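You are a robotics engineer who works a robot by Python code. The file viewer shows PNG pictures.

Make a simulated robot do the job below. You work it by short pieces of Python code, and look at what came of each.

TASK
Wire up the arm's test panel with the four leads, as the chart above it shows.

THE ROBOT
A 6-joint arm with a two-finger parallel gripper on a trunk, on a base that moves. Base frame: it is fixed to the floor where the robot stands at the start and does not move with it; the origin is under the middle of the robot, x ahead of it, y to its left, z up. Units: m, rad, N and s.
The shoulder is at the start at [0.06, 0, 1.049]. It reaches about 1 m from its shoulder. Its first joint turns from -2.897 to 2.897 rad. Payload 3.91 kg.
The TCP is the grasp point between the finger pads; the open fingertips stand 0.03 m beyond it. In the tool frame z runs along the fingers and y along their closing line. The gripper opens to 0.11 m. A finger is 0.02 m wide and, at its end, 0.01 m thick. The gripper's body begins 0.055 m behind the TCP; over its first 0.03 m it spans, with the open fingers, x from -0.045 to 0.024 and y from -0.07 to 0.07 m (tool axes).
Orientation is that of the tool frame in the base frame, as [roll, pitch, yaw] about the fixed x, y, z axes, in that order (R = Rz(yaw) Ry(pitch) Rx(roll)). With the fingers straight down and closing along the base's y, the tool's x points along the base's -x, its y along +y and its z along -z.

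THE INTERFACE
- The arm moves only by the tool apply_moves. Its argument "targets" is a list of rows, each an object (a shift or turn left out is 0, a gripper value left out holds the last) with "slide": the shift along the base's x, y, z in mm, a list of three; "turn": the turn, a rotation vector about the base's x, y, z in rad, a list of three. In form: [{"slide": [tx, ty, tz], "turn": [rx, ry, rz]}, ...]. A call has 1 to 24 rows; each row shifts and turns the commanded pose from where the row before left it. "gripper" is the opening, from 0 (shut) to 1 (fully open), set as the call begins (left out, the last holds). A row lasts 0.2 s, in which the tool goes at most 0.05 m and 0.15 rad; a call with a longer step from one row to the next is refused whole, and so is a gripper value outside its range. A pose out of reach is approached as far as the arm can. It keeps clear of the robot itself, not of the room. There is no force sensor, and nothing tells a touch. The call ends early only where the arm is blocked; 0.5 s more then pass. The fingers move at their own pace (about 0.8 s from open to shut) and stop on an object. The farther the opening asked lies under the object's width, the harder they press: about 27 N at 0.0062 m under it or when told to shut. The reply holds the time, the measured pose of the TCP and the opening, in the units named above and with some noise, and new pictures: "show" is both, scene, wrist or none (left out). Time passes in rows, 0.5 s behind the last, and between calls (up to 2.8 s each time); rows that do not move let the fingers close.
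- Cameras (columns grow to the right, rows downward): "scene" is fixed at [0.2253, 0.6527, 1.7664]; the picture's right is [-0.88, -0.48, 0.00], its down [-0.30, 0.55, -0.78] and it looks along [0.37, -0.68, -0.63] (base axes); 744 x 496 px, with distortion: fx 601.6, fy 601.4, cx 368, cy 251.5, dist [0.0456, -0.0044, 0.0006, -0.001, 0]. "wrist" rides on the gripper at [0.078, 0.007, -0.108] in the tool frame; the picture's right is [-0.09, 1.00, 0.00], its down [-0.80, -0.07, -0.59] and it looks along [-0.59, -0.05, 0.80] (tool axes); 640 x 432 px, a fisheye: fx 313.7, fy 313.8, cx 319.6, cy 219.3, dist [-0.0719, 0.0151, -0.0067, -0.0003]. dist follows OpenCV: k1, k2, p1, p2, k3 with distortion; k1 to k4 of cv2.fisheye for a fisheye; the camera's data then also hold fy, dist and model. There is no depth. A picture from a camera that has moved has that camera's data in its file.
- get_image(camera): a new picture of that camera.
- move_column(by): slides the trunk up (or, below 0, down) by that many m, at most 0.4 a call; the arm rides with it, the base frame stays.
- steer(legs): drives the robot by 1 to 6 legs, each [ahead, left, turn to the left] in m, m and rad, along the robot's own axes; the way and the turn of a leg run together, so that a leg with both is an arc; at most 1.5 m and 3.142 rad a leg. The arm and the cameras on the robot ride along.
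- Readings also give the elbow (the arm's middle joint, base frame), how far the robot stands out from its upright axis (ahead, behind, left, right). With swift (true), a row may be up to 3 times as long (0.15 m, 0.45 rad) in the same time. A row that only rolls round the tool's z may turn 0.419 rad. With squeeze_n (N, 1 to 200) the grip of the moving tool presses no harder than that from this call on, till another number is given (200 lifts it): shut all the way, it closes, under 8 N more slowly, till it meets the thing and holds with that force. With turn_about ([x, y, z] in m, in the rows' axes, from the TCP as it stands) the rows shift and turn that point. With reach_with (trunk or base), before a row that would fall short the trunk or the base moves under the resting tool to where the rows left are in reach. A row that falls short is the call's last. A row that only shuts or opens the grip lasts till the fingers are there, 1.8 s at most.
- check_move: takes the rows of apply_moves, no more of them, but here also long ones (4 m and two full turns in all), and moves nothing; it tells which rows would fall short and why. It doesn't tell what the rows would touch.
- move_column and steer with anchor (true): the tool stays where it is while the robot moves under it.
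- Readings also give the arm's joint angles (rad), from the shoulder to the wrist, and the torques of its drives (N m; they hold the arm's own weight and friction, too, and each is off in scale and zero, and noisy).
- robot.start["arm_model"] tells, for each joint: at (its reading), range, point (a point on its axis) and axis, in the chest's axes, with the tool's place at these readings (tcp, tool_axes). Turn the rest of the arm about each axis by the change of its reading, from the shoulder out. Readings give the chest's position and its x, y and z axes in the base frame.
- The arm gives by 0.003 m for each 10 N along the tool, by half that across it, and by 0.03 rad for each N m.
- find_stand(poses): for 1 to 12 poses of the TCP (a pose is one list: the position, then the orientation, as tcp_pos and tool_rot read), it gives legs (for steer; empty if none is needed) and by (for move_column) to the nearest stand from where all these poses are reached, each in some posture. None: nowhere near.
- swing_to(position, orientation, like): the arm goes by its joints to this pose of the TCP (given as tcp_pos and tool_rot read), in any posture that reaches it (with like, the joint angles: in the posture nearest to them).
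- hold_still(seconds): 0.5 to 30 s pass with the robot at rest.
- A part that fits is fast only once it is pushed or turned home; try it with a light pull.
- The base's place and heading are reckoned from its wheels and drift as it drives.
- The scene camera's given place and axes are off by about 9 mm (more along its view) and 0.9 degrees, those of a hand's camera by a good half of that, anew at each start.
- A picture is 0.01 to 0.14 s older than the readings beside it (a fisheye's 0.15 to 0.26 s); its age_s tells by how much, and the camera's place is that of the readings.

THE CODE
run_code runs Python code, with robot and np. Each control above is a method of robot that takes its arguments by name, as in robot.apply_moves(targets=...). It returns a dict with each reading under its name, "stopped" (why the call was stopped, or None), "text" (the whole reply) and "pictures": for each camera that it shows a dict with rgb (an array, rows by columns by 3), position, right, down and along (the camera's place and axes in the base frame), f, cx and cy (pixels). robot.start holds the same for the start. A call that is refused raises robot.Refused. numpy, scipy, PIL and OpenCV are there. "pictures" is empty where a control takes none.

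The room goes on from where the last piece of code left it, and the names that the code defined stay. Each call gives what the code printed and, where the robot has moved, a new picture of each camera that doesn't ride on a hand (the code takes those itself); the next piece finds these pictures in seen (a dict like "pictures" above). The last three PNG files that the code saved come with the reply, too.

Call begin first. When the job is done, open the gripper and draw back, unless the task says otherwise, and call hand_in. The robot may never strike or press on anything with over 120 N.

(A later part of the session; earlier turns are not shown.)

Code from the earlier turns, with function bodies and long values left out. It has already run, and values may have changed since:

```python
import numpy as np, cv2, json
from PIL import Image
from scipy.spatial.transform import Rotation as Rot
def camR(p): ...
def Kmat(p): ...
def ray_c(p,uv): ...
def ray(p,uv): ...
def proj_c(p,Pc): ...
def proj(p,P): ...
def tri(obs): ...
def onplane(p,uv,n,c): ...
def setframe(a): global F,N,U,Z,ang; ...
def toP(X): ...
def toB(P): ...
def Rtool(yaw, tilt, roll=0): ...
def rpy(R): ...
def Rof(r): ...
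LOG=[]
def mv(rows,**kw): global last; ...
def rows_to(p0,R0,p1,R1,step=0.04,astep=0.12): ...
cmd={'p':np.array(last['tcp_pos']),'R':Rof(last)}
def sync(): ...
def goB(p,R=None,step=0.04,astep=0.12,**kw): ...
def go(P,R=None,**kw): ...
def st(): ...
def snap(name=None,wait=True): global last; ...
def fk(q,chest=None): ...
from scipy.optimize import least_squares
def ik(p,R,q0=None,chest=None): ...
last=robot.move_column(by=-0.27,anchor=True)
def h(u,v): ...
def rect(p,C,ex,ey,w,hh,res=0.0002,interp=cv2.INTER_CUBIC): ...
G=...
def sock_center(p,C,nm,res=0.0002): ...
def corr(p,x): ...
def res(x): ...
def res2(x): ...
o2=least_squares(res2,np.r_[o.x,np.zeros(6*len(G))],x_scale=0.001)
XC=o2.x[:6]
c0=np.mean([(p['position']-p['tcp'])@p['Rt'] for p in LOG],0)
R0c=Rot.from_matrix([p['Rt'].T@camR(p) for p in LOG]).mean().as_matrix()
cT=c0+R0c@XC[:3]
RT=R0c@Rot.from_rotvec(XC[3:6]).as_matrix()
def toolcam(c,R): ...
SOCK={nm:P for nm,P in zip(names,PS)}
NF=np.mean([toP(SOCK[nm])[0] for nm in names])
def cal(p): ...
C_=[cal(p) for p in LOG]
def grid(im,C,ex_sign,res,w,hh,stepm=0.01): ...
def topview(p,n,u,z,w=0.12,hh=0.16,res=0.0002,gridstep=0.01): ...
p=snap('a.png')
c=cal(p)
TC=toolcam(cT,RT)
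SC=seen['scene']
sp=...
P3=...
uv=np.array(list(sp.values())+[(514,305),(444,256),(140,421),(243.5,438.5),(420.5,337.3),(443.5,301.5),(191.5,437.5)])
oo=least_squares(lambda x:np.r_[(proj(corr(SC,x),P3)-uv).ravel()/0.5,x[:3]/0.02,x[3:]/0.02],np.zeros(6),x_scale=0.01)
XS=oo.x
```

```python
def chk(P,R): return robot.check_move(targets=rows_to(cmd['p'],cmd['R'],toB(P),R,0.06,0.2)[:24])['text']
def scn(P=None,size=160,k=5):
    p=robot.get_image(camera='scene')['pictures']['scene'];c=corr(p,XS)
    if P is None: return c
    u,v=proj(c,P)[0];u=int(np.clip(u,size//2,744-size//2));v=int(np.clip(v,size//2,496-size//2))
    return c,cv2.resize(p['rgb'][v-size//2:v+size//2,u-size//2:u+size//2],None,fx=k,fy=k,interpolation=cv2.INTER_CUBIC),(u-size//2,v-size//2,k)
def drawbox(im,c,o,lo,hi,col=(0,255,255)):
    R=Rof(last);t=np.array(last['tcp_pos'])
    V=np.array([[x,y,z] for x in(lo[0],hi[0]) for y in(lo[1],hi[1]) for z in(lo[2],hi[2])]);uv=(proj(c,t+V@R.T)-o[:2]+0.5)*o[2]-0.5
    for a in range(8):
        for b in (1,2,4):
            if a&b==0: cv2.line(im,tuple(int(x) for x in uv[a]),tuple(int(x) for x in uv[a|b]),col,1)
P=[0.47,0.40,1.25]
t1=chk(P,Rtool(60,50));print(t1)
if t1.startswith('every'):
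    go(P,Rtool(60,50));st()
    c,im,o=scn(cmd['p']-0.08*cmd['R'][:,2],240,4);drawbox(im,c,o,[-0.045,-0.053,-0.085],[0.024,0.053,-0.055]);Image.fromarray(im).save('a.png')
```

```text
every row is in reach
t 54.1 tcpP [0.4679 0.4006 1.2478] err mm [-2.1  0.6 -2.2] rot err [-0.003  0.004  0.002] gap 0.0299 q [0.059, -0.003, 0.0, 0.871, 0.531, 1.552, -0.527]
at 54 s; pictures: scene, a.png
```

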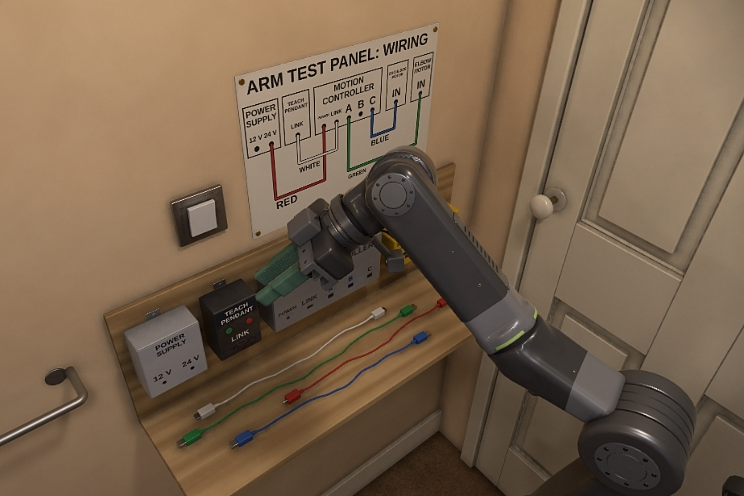

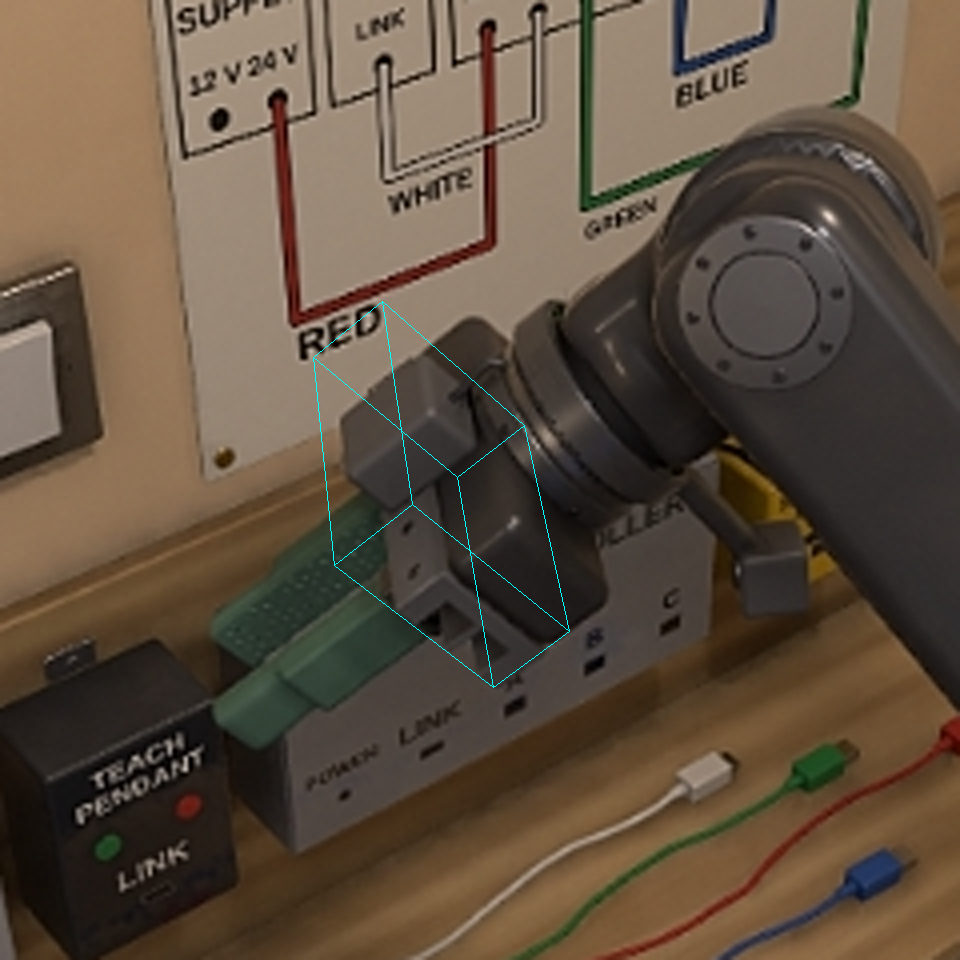

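```python
go([0.50,0.30,1.08],Rtool(0,35))
from scipy.spatial import ConvexHull
from scipy.ndimage import map_coordinates
D=o2.x[36:].reshape(-1,6)
CR={i:corr(corr(LOG[i],XC),D[k]) for k,i in enumerate(G)}
for i in range(14,len(LOG)): CR[i]=cal(LOG[i])
_sp=np.random.RandomState(0).randn(60,3);_sp=np.r_[_sp/np.linalg.norm(_sp,axis=1)[:,None],np.eye(3),-np.eye(3)]
def rbox(lo,hi,r=0.001):
    lo=np.array(lo)+r;hi=np.array(hi)-r
    pts=[np.where(d>=0,hi,lo)+r*d for d in _sp[:60]]
    for a in range(3):
        for th in np.linspace(0,2*np.pi,24,endpoint=False)+1e-3:
            d=np.roll([0,np.cos(th),np.sin(th)],a)
            for e in(lo,hi):
                q=np.where(d>=0,hi,lo)+r*d;q[a]=e[a];pts.append(q)
    return np.array(pts)
def outline(c,Pw,spacing=1.0):
    # returns list of (i,j,t) samples along hull and their normals
    uv=proj(c,Pw);H=ConvexHull(uv).vertices;out=[]
    for a,b in zip(H,np.roll(H,-1)):
        L=np.linalg.norm(uv[b]-uv[a])
        if L<3: continue
        for t in np.arange(1.0,L-0.99,spacing)/L:
            d=(uv[b]-uv[a])/L;out.append((a,b,t,d[1],-d[0]))
    return np.array(out)
def edge_off(img,uv,nrm,rng=2.5):
    ts=np.arange(-rng-1,rng+1.01,0.25)
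    X=uv[:,None,:]+ts[None,:,None]*nrm[:,None,:]
    V=np.stack([map_coordinates(img[...,k],[X[...,1],X[...,0]],order=1,mode='nearest') for k in range(3)],-1)
    g=np.linalg.norm(V[:,4:]-V[:,:-4],axis=2);tt=ts[2:-2]
    g2=g*np.exp(-0.5*(tt/(rng*1.2))**2);k=np.clip(g2.argmax(1),2,len(tt)-3);ii=np.arange(len(k))
    w=np.stack([g[ii,k+j] for j in range(-2,3)],1);w=np.clip(w-0.7*w.max(1)[:,None],0,None)+1e-9
    return tt[k]+(w*np.arange(-2,3)*0.25).sum(1)/w.sum(1),g[ii,k]
def fit_model(views,model,x0,prior,iters=5,rng=(3,3,2,1.5,1.5),gmin=8):
    # model(x)-> list of (world pts, mask fn or None)
    x=np.array(x0,float)
    for it in range(iters):
        dat=[]
        for c in views:
            img=cv2.GaussianBlur(c['rgb'].astype(np.float32),(0,0),0.5)
            for k,(Pw,mk) in enumerate(model(x)):
                S=outline(c,Pw)
                if len(S)==0: continue
                a=S[:,0].astype(int);b=S[:,1].astype(int);t=S[:,2:3];nr=S[:,3:]
                P=Pw[a]*(1-t)+Pw[b]*t;uv=proj(c,P);off,g=edge_off(img,uv,nr,rng[min(it,len(rng)-1)])
                ok=(g>gmin)&(uv[:,1]>3)&(uv[:,1]<428)
                if mk is not None: ok&=mk(c,uv,P)
                if ok.sum(): dat.append((c,k,a[ok],b[ok],t[ok],nr[ok],uv[ok]+off[ok,None]*nr[ok]))
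        def f(x):
            M=model(x);r=[((proj(c,M[k][0][a]*(1-t)+M[k][0][b]*t)-tg)*nr).sum(1) for c,k,a,b,t,nr,tg in dat]
            return np.r_[np.concatenate(r),prior(x)]
        o=least_squares(f,x,loss='cauchy',f_scale=0.4,x_scale=0.001);x=o.x
    return x,np.median(np.abs(o.fun)),dat
def notin(Pw,margin=1.5):
    def mk(c,uv,P):
        ok=np.ones(len(uv),bool)
        for Q in Pw:
            H=ConvexHull(proj(c,Q));ok&=(uv@H.equations[:,:2].T+H.equations[:,2]).max(1)>margin
        return ok
    return mk
TIP={'b':(0.012,0.012,0.008),'g':(0.012,0.012,0.008),'w':(0.0085,0.012,0.0045),'r':(0.009,0.0055,0.0055)}
def parts(col,dims,tip=None):
    L,W,H=dims;tl,tw,th=TIP[col] if tip is None else tip
    if col=='r':
        a=np.linspace(0,2*np.pi,24,endpoint=False);tp=np.array([[x,tw/2*np.cos(q),tw/2*np.sin(q)] for x in(L/2,L/2+tl) for q in a])
    else: tp=rbox([L/2-0.0005,-tw/2,-th/2],[L/2+tl,tw/2,th/2],0.0007)
    a=np.linspace(0,2*np.pi,16,endpoint=False)
    rel=np.array([[x,r_*np.cos(q),r_*np.sin(q)] for x,r_ in((-L/2,0.0035),(-L/2-0.012,0.003)) for q in a])
    return rbox([-L/2,-W/2,-H/2],[L/2,W/2,H/2]),tp,rel
def plugR(yaw,pitch=0,roll=0): return F@Rot.from_euler('ZYX',[yaw,pitch,roll]).as_matrix()
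def shelf_model(col):
    def m(x):
        R=plugR(x[3]);c=toB(x[:3]);B,T,Rl=[c+q@R.T for q in parts(col,x[4:7])]
        return [(B,notin([T,Rl]))]
    return m
init={'wL':(0.654,0.462,90,[0,1,12,13,14]),'wR':(0.653,0.049,-90,[3,4,5,6,7,8,16]),'gL':(0.62,0.507,90,[0,1,12,13,14]),'gR':(0.619,-0.005,-90,[4,5,6,7,8,16,17]),
'rL':(0.575,0.318,90,[0,1,2,12,14,15]),'rR':(0.591,-0.089,-90,[4,5,6,7,16,17]),'bL':(0.562,0.439,90,[0,1,2,12,14,15]),'bR':(0.544,0.026,-90,[3,7,9,16,17])}
PL={}
for nm,(n_,u_,y_,vs) in init.items():
    x0=np.array([n_,u_,0.829,np.radians(y_),0.027,0.0145,0.0125])
    x,e,dat=fit_model([CR[i] for i in vs],shelf_model(nm[0]),x0,lambda x:(x[4:7]-x0[4:7])*100,iters=6,rng=(4,3,3,2,1.5,1.5))
    PL[nm]=x;print(nm,np.round(x[:3],4),round(np.degrees(x[3]),1),np.round(x[4:]*1000,1),'bottom',round(x[2]-x[6]/2,4),round(e,2))
```

```text
wL [0.6544 0.462  0.8286] 90.6 [27.3 15.3 12.7] bottom 0.8222 0.14
wR [0.654  0.0496 0.8287] -89.9 [26.7 15.2 12.6] bottom 0.8224 0.17
gL [0.6218 0.5072 0.8274] 89.9 [27.5 15.  13.6] bottom 0.8206 0.12
gR [ 0.6209 -0.0053  0.8277] -90.0 [27.1 14.9 13.7] bottom 0.8208 0.15
rL [0.5698 0.3207 0.8285] 90.1 [27.4 14.4  8.8] bottom 0.8241 0.17
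rR [ 0.5916 -0.0914  0.828 ] -88.8 [27.3 15.3 13.1] bottom 0.8214 0.13
bL [0.5622 0.4377 0.8283] 87.4 [26.8 15.5 13. ] bottom 0.8217 0.18
bR [0.5439 0.0242 0.828 ] -92.7 [31.4 15.3 13.4] bottom 0.8213 0.13
at 56 s; pictures: scene
```

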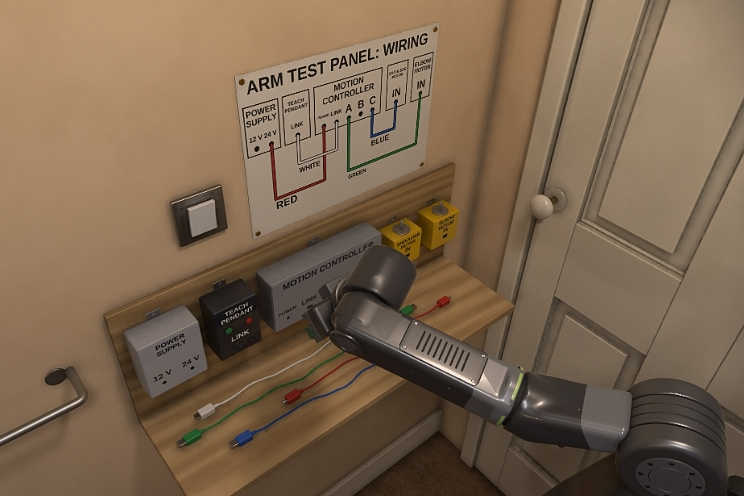

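```python
DIM=(0.027,0.015,0.013);ZP=0.8283
def toolpose(p):
    Rt=camR(p)@R0c.T; return p['position']-Rt@c0,Rt
def grasp_tcp(n,u,yaw,tilt=30,roll=0,dz=0.0,ax=0.001):
    R=Rtool(yaw,tilt,roll);f=np.cos(np.radians(yaw))*N+np.sin(np.radians(yaw))*U
    zc=0.8218+0.0012+0.01*np.sin(np.radians(tilt))+dz
    return toB([n,u,zc])+ax*f-0.03*R[:,2],R
def crop(p,uv,w=160,hh=120,k=6,flip=True):
    u=int(np.clip(uv[0]-w//2,0,640-w));v=int(np.clip(uv[1]-hh//2,0,432-hh))
    return cv2.resize(p['rgb'][v:v+hh,u:u+w],None,fx=k,fy=k,interpolation=cv2.INTER_CUBIC),(u,v,k)
def drawhull(im,c,o,Pw,col=(0,255,255)):
    uv=(proj(c,Pw)-o[:2]+0.5)*o[2]-0.5;H=ConvexHull(uv).vertices
    cv2.polylines(im,[np.round(uv[H]*16).astype(np.int32)],True,col,1,cv2.LINE_AA,4)
def gain(im,g=1.6): return np.clip(255*(im/255.*g)**0.85,0,255).astype(np.uint8)
x=PL['bL'];tp,R=grasp_tcp(x[0],x[1],np.degrees(x[3]))
goB(tp+[0,0,0.12]-0.03*N,R,gripper=0.27);goB(tp+[0,0,0.025],R);p=snap('a.png');st();c=cal(p)
print('cam-derived err',toP(toolpose(p)[0]-cmd['p'])*1000)
im,o=crop(p,proj(c,toB(x[:3]))[0]);im=gain(im)
for q in parts('b',DIM)[:2]: drawhull(im,c,o,toB(x[:3])+q@plugR(x[3]).T)
Image.fromarray(im).save('b.png')
```

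```text
t 61.7 tcpP [0.5583 0.4243 0.8763] err mm [-3.3  0.6 -2.7] rot err [-0.006  0.002 -0.002] gap 0.0299 q [0.052, 0.375, 0.0, 1.379, 0.511, 1.229, -1.328]
cam-derived err [-3.4478 -0.6187 -3.7663]
at 62 s; pictures: scene, a.png, b.png
```

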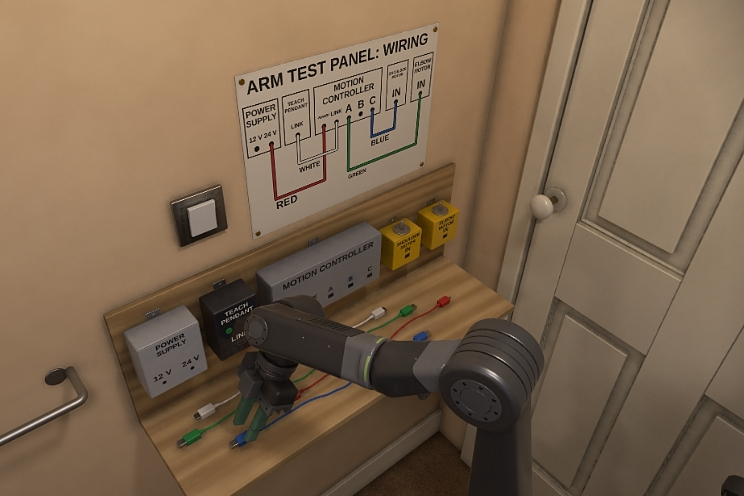

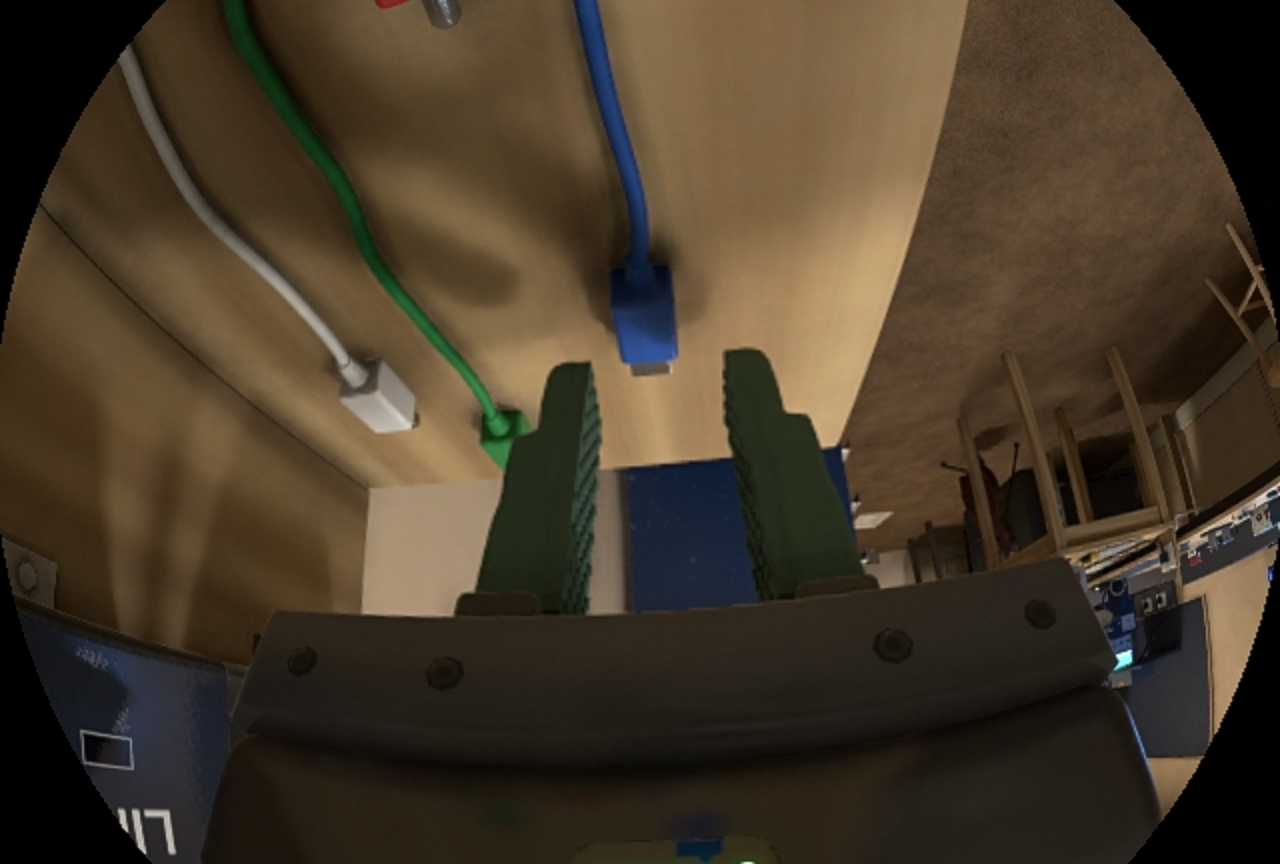

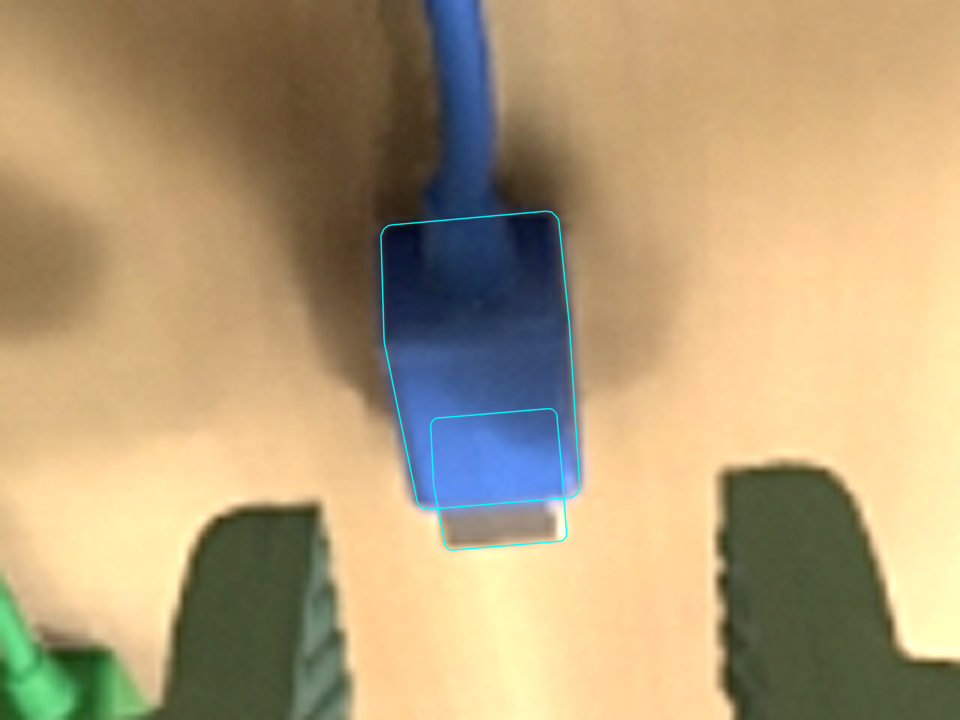

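```python
def rel(dP=(0,0,0),rv=(0,0,0),n=1,**kw):
    d=toB(dP);r_=toB(rv)
    r=mv([{'slide':[float(x) for x in d/n*1000],'turn':[float(x) for x in r_/n]} for i in range(n)],**kw)
    cmd['p']=cmd['p']+d;cmd['R']=Rot.from_rotvec(r_).as_matrix()@cmd['R'];return r
def here(p=None):
    if p is None: p=snap()
    cmd['p'],cmd['R']=toolpose(p);return p
def fit_shelf(views,col,x0,z=ZP,rng=(3,3,2,1.5,1.5)):
    def m(x):
        R=plugR(x[2]);c=toB([x[0],x[1],z]);B,T,Rl=[c+q@R.T for q in parts(col,DIM)]
        return [(B,notin([T,Rl]))]
    x,e,dat=fit_model(views,m,x0,lambda x:(x-x0)*0.1,rng=rng,iters=len(rng));return x,e
xb=PL['bL'][[0,1,3]].copy()
ref=cal(snap());t0=toolpose(LOG[-1])[0];tot=np.zeros(3)
for d in [(0,0,0),(1,0,0),(1,0,0),(1,0,0),(-1,0,0),(-1,0,0),(0,1,0),(0,1,0),(0,-1,0),(0,-1,0),(0,0,1),(0,0,1),(0,0,-1),(0,0,-1),(0,0,0),(0,0,0)]:
    rel(np.array(d)*0.001);tot+=d;p=snap();q=dict(ref);q['rgb']=p['rgb']
    xx,e=fit_shelf([q],'b',xb,rng=(5,3,2,1.5))
    print(tot,'cam',np.round(toP(toolpose(p)[0]-t0)*1000,1),'tcp',np.round(toP(p['tcp']-t0)*1000,1),'img',np.round(-(xx[:2]-xb[:2])*1000,2),round(e,2))
```

```text
[0. 0. 0.] cam [-0.  0.  0.] tcp [ 1.1 -0.3  0.8] img [-0.21  0.16] 0.32
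[1. 0. 0.] cam [2.3 0.2 1.7] tcp [ 3.9  1.4 -0.4] img [2.06 1.3 ] 0.26
[2. 0. 0.] cam [ 2.8 -0.6  0.7] tcp [3.6 0.3 1.3] img [2.8  0.37] 0.24
[3. 0. 0.] cam [4.4 0.8 1.5] tcp [4.9 0.4 0.8] img [2.04 0.95] 0.46
[2. 0. 0.] cam [ 3.3 -0.6 -0.1] tcp [5.5 1.  0.6] img [ -0.74 -35.91] 0.1
[1. 0. 0.] cam [ 2.1 -0.9  2.6] tcp [2.5 1.3 2.4] img [2.57 1.36] 0.23
[1. 1. 0.] cam [ 2.2 -0.9  2.6] tcp [2.5 1.2 2.4] img [2.58 1.38] 0.22
[1. 2. 0.] cam [1.7 0.1 2. ] tcp [4.7 0.6 1.6] img [2.51 3.  ] 0.14
[1. 1. 0.] cam [3.8 0.6 1.7] tcp [3.  1.2 1.2] img [2.55 2.05] 0.22
[1. 0. 0.] cam [ 2.4 -0.4  1.1] tcp [3.9 0.6 2.5] img [2.65 2.04] 0.23
[1. 0. 1.] cam [1.4 0.3 3.7] tcp [ 2.7 -0.4  2.7] img [2.71 1.91] 0.14
[1. 0. 2.] cam [ 3.5 -1.8  3.4] tcp [ 2.9 -0.5  3.8] img [2.86 2.67] 0.1
[1. 0. 1.] cam [ 2.8 -0.3  3. ] tcp [4.  1.3 3. ] img [2.74 2.77] 0.19
[1. 0. 0.] cam [ 2.3 -1.4  0.9] tcp [ 3.  -0.1  2.9] img [ 2.64 -0.26] 0.22
[1. 0. 0.] cam [ 2.3 -1.4  1. ] tcp [ 3.  -0.1  2.9] img [ 2.66 -0.18] 0.21
[1. 0. 0.] cam [ 2.3 -1.4  1. ] tcp [ 3.  -0.1  2.9] img [ 2.65 -0.18] 0.22
at 77 s; pictures: scene
```

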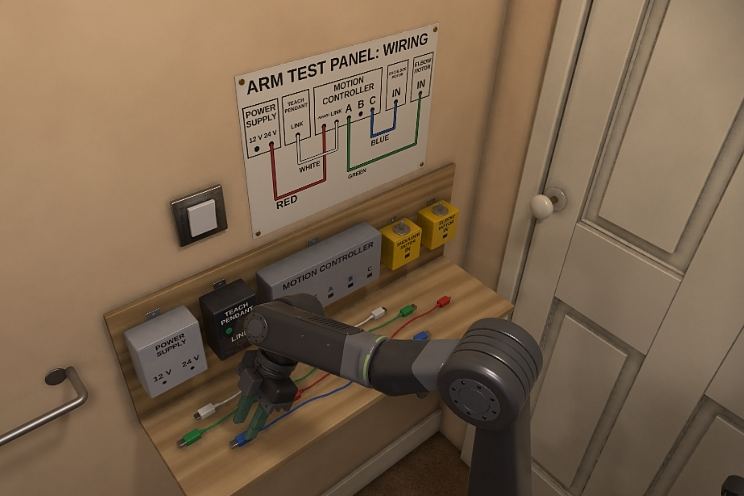

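```python
def est(p):
    a,Ra=toolpose(p);b,Rb=p['tcp'],p['Rt']
    return 0.6*a+0.4*b,Rot.from_matrix([Ra,Rb]).mean([0.7,0.3]).as_matrix()
def here(p=None):
    if p is None: p=snap()
    cmd['p'],cmd['R']=est(p);return p
def settle(tp,R,tol=0.001,n=3,step=0.02):
    for i in range(n):
        goB(tp,R,step=step);p=here()
        if np.linalg.norm(cmd['p']-tp)<tol: break
    print('settle err',np.round(toP(cmd['p']-tp)*1000,1),i+1);return p
here()
x=PL['bL'];tp,R=grasp_tcp(x[0],x[1],np.degrees(x[3]))
settle(tp+[0,0,0.008],R);p=settle(tp,R,step=0.005,n=2)
def show_plug(p,col,cen,Rp,name=None,w=160,hh=120,k=5,g=1.4):
    c=cal(p);im,o=crop(p,proj(c,cen)[0],w,hh,k);im=gain(im,g)
    for q in parts(col,DIM)[:2]: drawhull(im,c,o,cen+q@Rp.T)
    if name: Image.fromarray(im).save(name)
    return im
i1=show_plug(p,'b',toB(x[:3]),plugR(x[3]))
rel(n=1,gripper=0.0);rel(n=3);p=snap();st()
i2=show_plug(p,'b',toB(x[:3]),plugR(x[3]))
Image.fromarray(np.hstack([i1,i2])).save('a.png')
```

```text
settle err [-0.3  0.2 -0.3] 1
settle err [-1.4 -0.6  0.3] 2
t 83.4 tcpP [0.5608 0.4234 0.8543] err mm [0.6 0.3 0. ] rot err [0.001 0.001 0.001] gap 0.0146 q [0.059, 0.4, 0.0, 1.408, 0.529, 1.183, -1.374]
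at 83 s; pictures: scene, a.png
```

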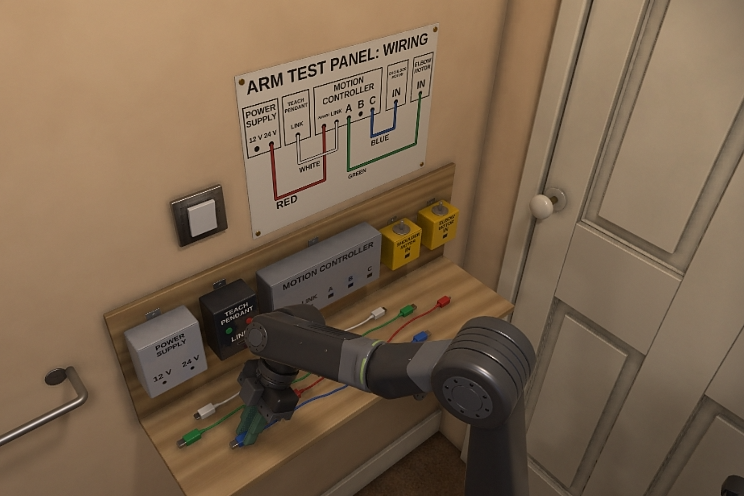

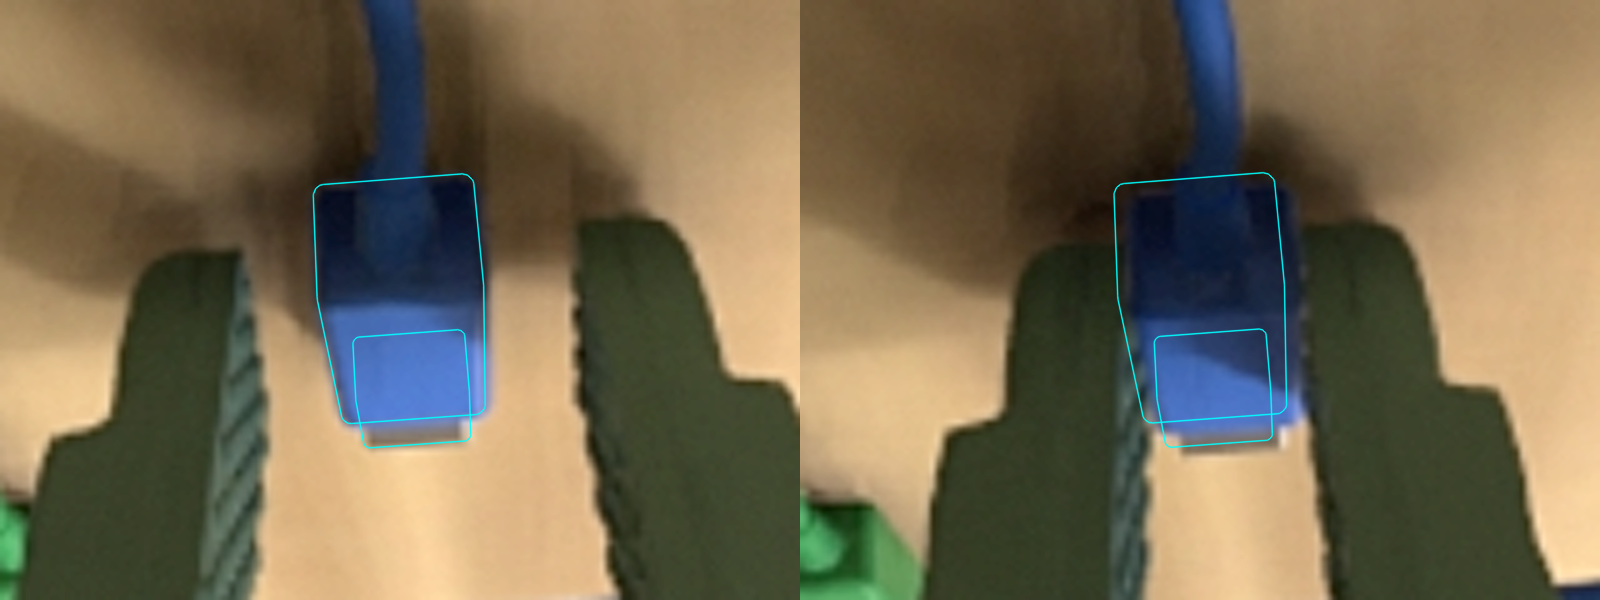

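```python
p_grip=p
go([0.555,0.40,0.90],Rtool(87,30),step=0.015)
go([0.555,0.33,0.965],Rtool(0,30),step=0.015,astep=0.1)
p=snap('a.png');st()
c,im,o=scn(toB([0.58,0.22,0.87]),320,3);Image.fromarray(im).save('b.png')
```

```text
t 88.8 tcpP [0.557  0.3296 0.9651] err mm [ 2.  -0.4  0.1] rot err [ 0.006  0.001 -0.008] gap 0.0146 q [-0.073, 0.112, 0.0, 1.566, -0.264, 1.002, 0.557]
at 89 s; pictures: scene, a.png, b.png
```

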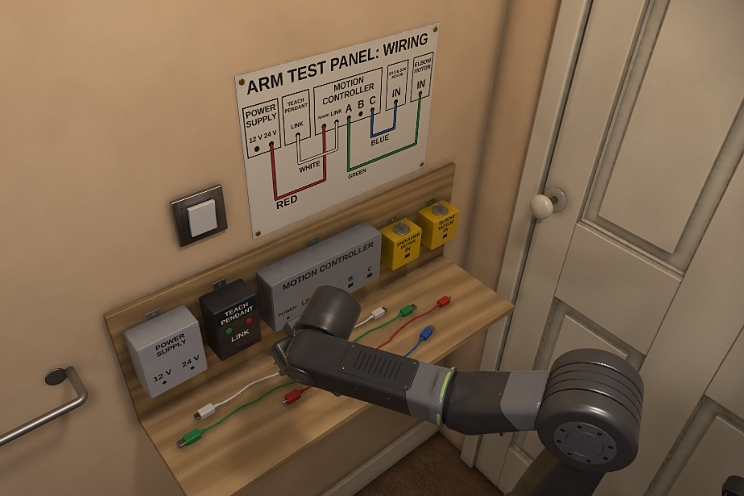

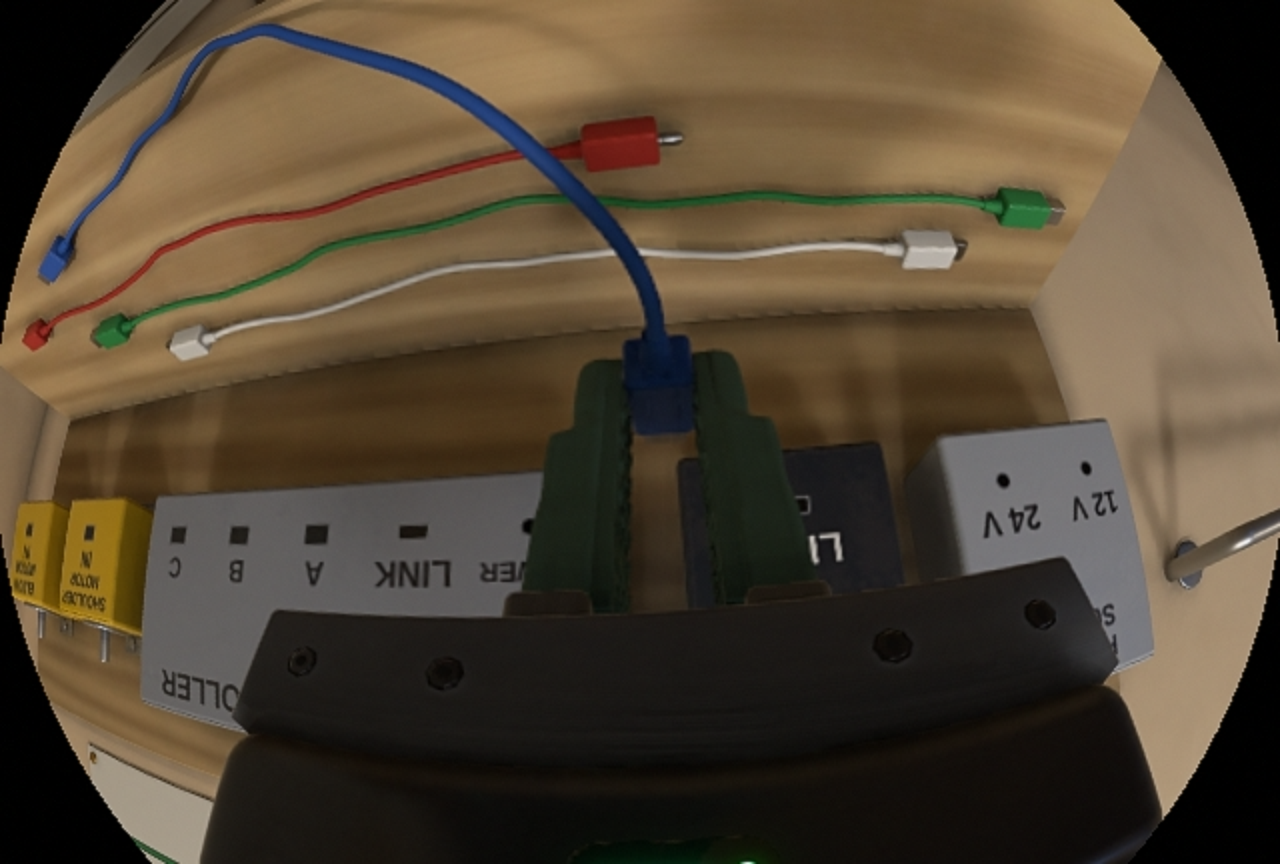

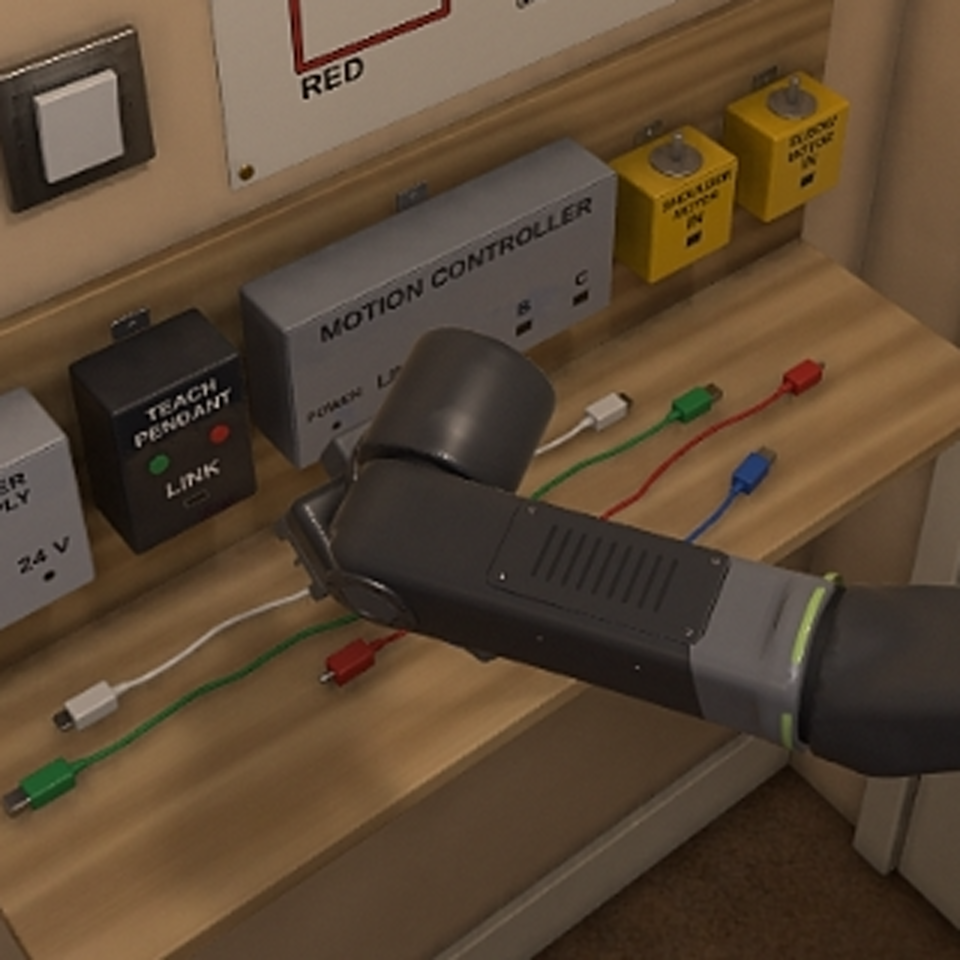

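```python
RN=np.array([[-np.cos(np.radians(30)),0,np.sin(np.radians(30))],[0,1,0],[-np.sin(np.radians(30)),0,-np.cos(np.radians(30))]]).T # plug axes in tool frame
print(np.round(Rtool(0,30).T@F,3),RN)
def tcam(p):
    q=dict(TC);q['rgb']=p['rgb'];return q
def handpose(x): return np.array([0,0,0.03])+RN@x[:3],RN@Rot.from_euler('ZYX',x[3:6]).as_matrix()
def fit_hand(ps,col,x0=None,rng=(3,3,2,1.5,1.5),sd=(0.002,0.0005,0.0015,0.01,0.05,0.01),gmin=5):
    xp=np.array([-0.001,0,0,0,0,0]);x0=xp if x0 is None else x0
    def m(x):
        c,R=handpose(x);B,T,Rl=[c+q@R.T for q in parts(col,DIM)]
        return [(B,notin([Rl]))]
    x,e,dat=fit_model([tcam(p) for p in ps],m,x0,lambda x:0.3*(x-xp)/np.array(sd),rng=rng,iters=len(rng),gmin=gmin);return x,e
def show_hand(p,col,x,k=9,g=2.0,w=90,hh=90):
    c,R=handpose(x);im,o=crop(p,proj(TC,c)[0],w,hh,k);im=gain(im,g)
    for q in parts(col,DIM)[:2]: drawhull(im,TC,o,c+q@R.T)
    return im
ims=[]
for q in (p_grip,p):
    xh,e=fit_hand([q],'b');print(np.round(xh[:3]*1000,2),np.round(np.degrees(xh[3:]),1),e);ims.append(show_hand(q,'b',xh,g=1.5 if q is p_grip else 3))
Image.fromarray(np.hstack(ims)).save('a.png')
```

```text
[[-0.866 -0.    -0.5  ]
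 [-0.     1.     0.   ]
 [ 0.5    0.    -0.866]] [[-0.866  0.    -0.5  ]
 [ 0.     1.     0.   ]
 [ 0.5    0.    -0.866]]
[-2.98 -1.31  2.91] [-0.6  0.4 -2.1] 0.25493129582060603
[-3.38 -1.26  2.91] [-1.7  1.4 -1. ] 0.24319507486366848
at 89 s; pictures: a.png
```

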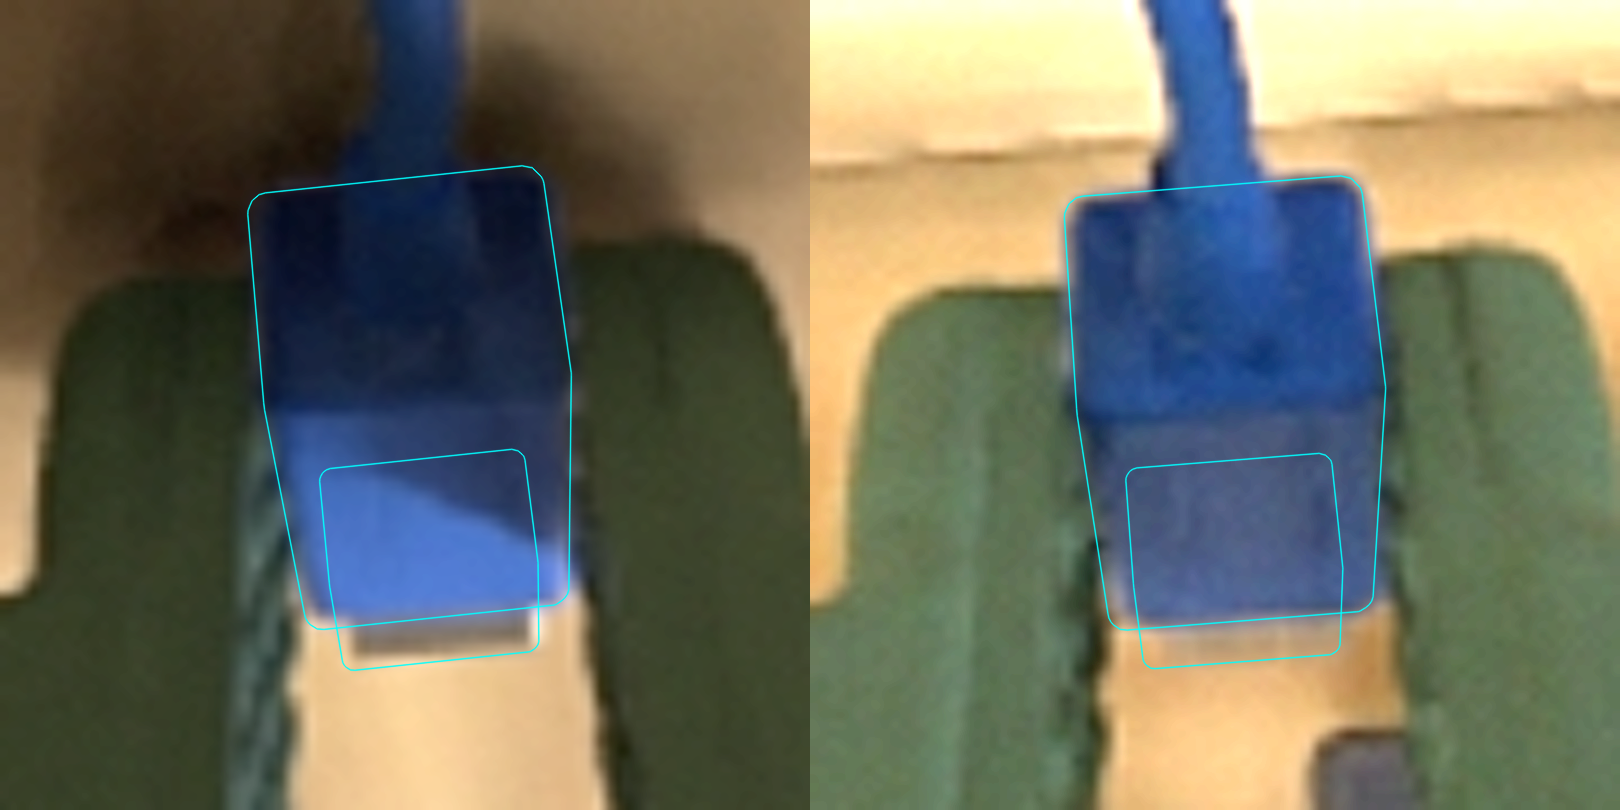

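```python
here(p)
tp,R=grasp_tcp(0.530,0.425,88,dz=0.0005)
goB(tp+[0,0,0.05]-0.015*U,R,step=0.015,astep=0.1);here()
goB(tp+[0,0,0.01],R,step=0.015);here();settle(tp,R,step=0.005,n=1)
rel(n=3,gripper=0.27);p=snap('a.png');st()
here(p);rel([0,-0.0,0.04],n=3)
go([0.50,0.25,1.03],Rtool(0,15));pv=snap('b.png')
```

```text
settle err [ 1.2  1.3 -1.2] 1
t 97.4 tcpP [0.5313 0.4133 0.8534] err mm [0.6 0.9 0.1] rot err [-0.     0.001  0.007] gap 0.0298 q [0.061, 0.333, 0.0, 1.496, 0.536, 1.169, -1.396]
at 103 s; pictures: scene, a.png, b.png
```

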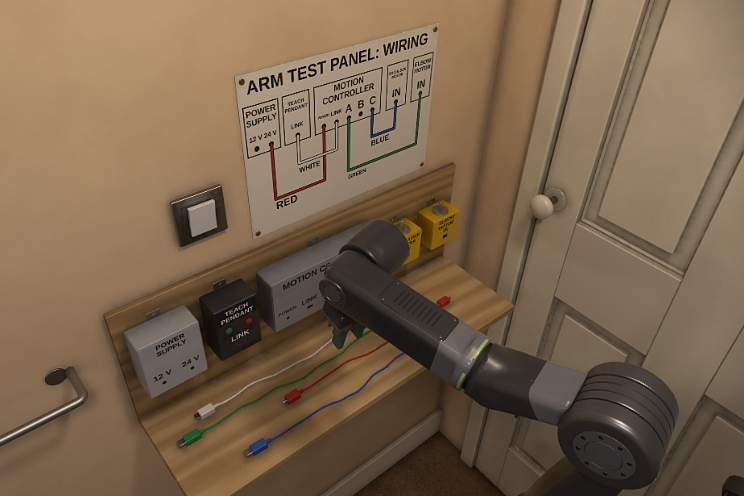

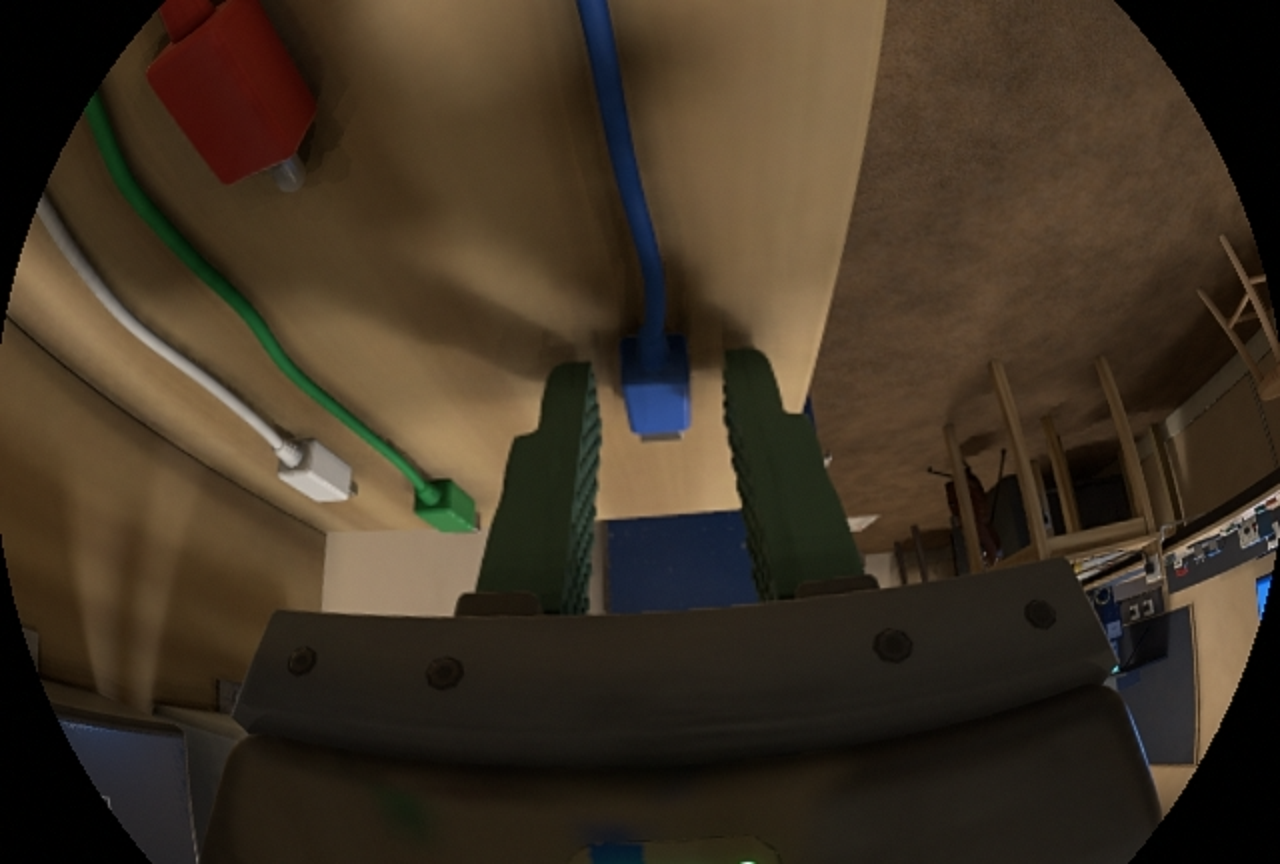

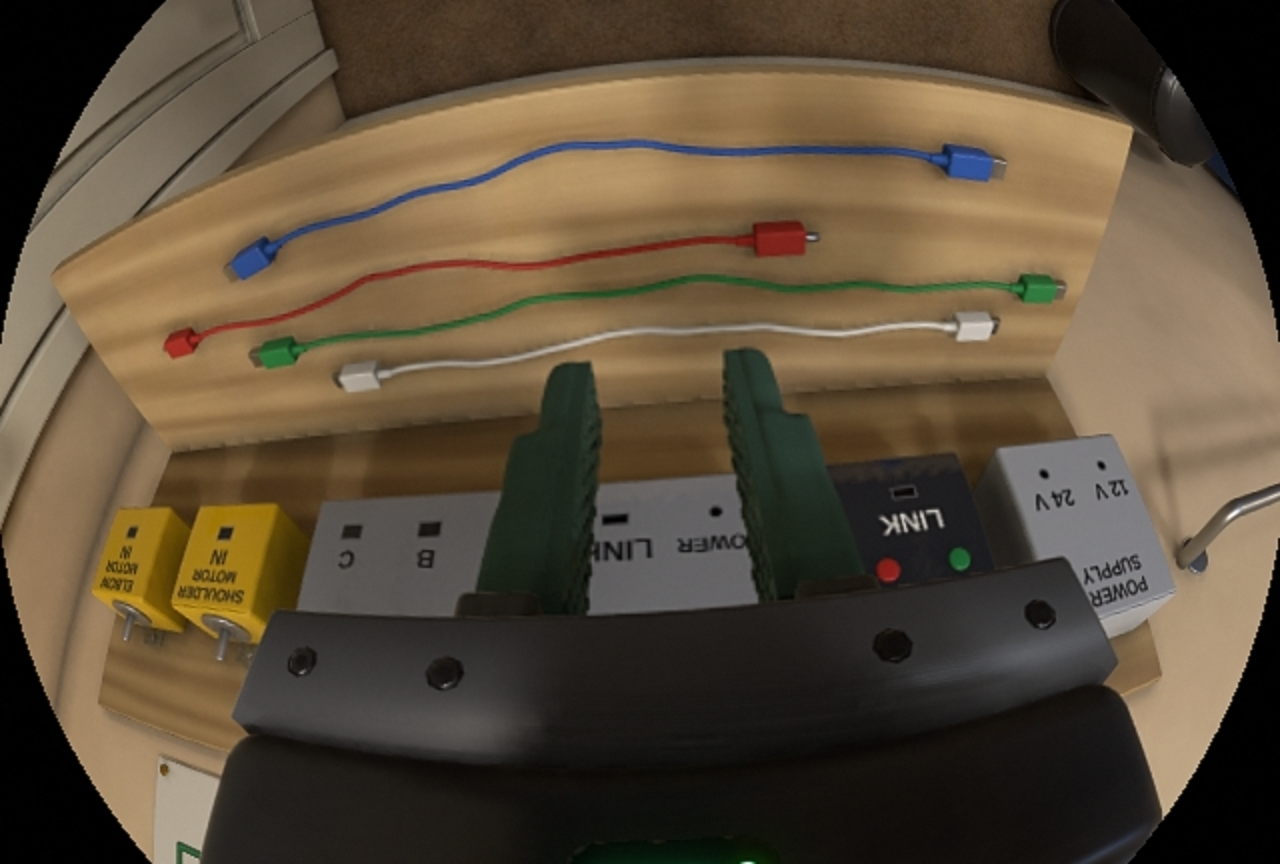

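```python
def faceview(c,u,z,w,hh,res=0.0005,gs=0.02):
    im=rect(c,toB([NF,u,z]),-U,-Z,w,hh,res).copy()
    for uu in np.arange(np.ceil((u-w/2)/gs),np.floor((u+w/2)/gs)+1)*gs:
        x=int(round((u+w/2-uu)/res));cv2.line(im,(x,0),(x,8),(255,255,255),1);cv2.putText(im,'%d'%round(uu*1000),(x-12,20),0,0.35,(255,255,255),1)
    for nn in np.arange(np.ceil((z-hh/2)/gs),np.floor((z+hh/2)/gs)+1)*gs:
        y=int(round((z+hh/2-nn)/res));cv2.line(im,(0,y),(8,y),(255,255,255),1);cv2.putText(im,'%d'%round(nn*1000),(10,y+4),0,0.35,(255,255,255),1)
    return im
Image.fromarray(np.vstack([np.hstack([faceview(CR[0],0.38,0.99,0.38,0.18),faceview(CR[7],0.0,0.99,0.38,0.18)]),np.hstack([faceview(CR[13],0.38,0.99,0.38,0.18),faceview(CR[8],0.0,0.99,0.38,0.18)])])).save('a.png')
```

```text
at 103 s; pictures: a.png
```

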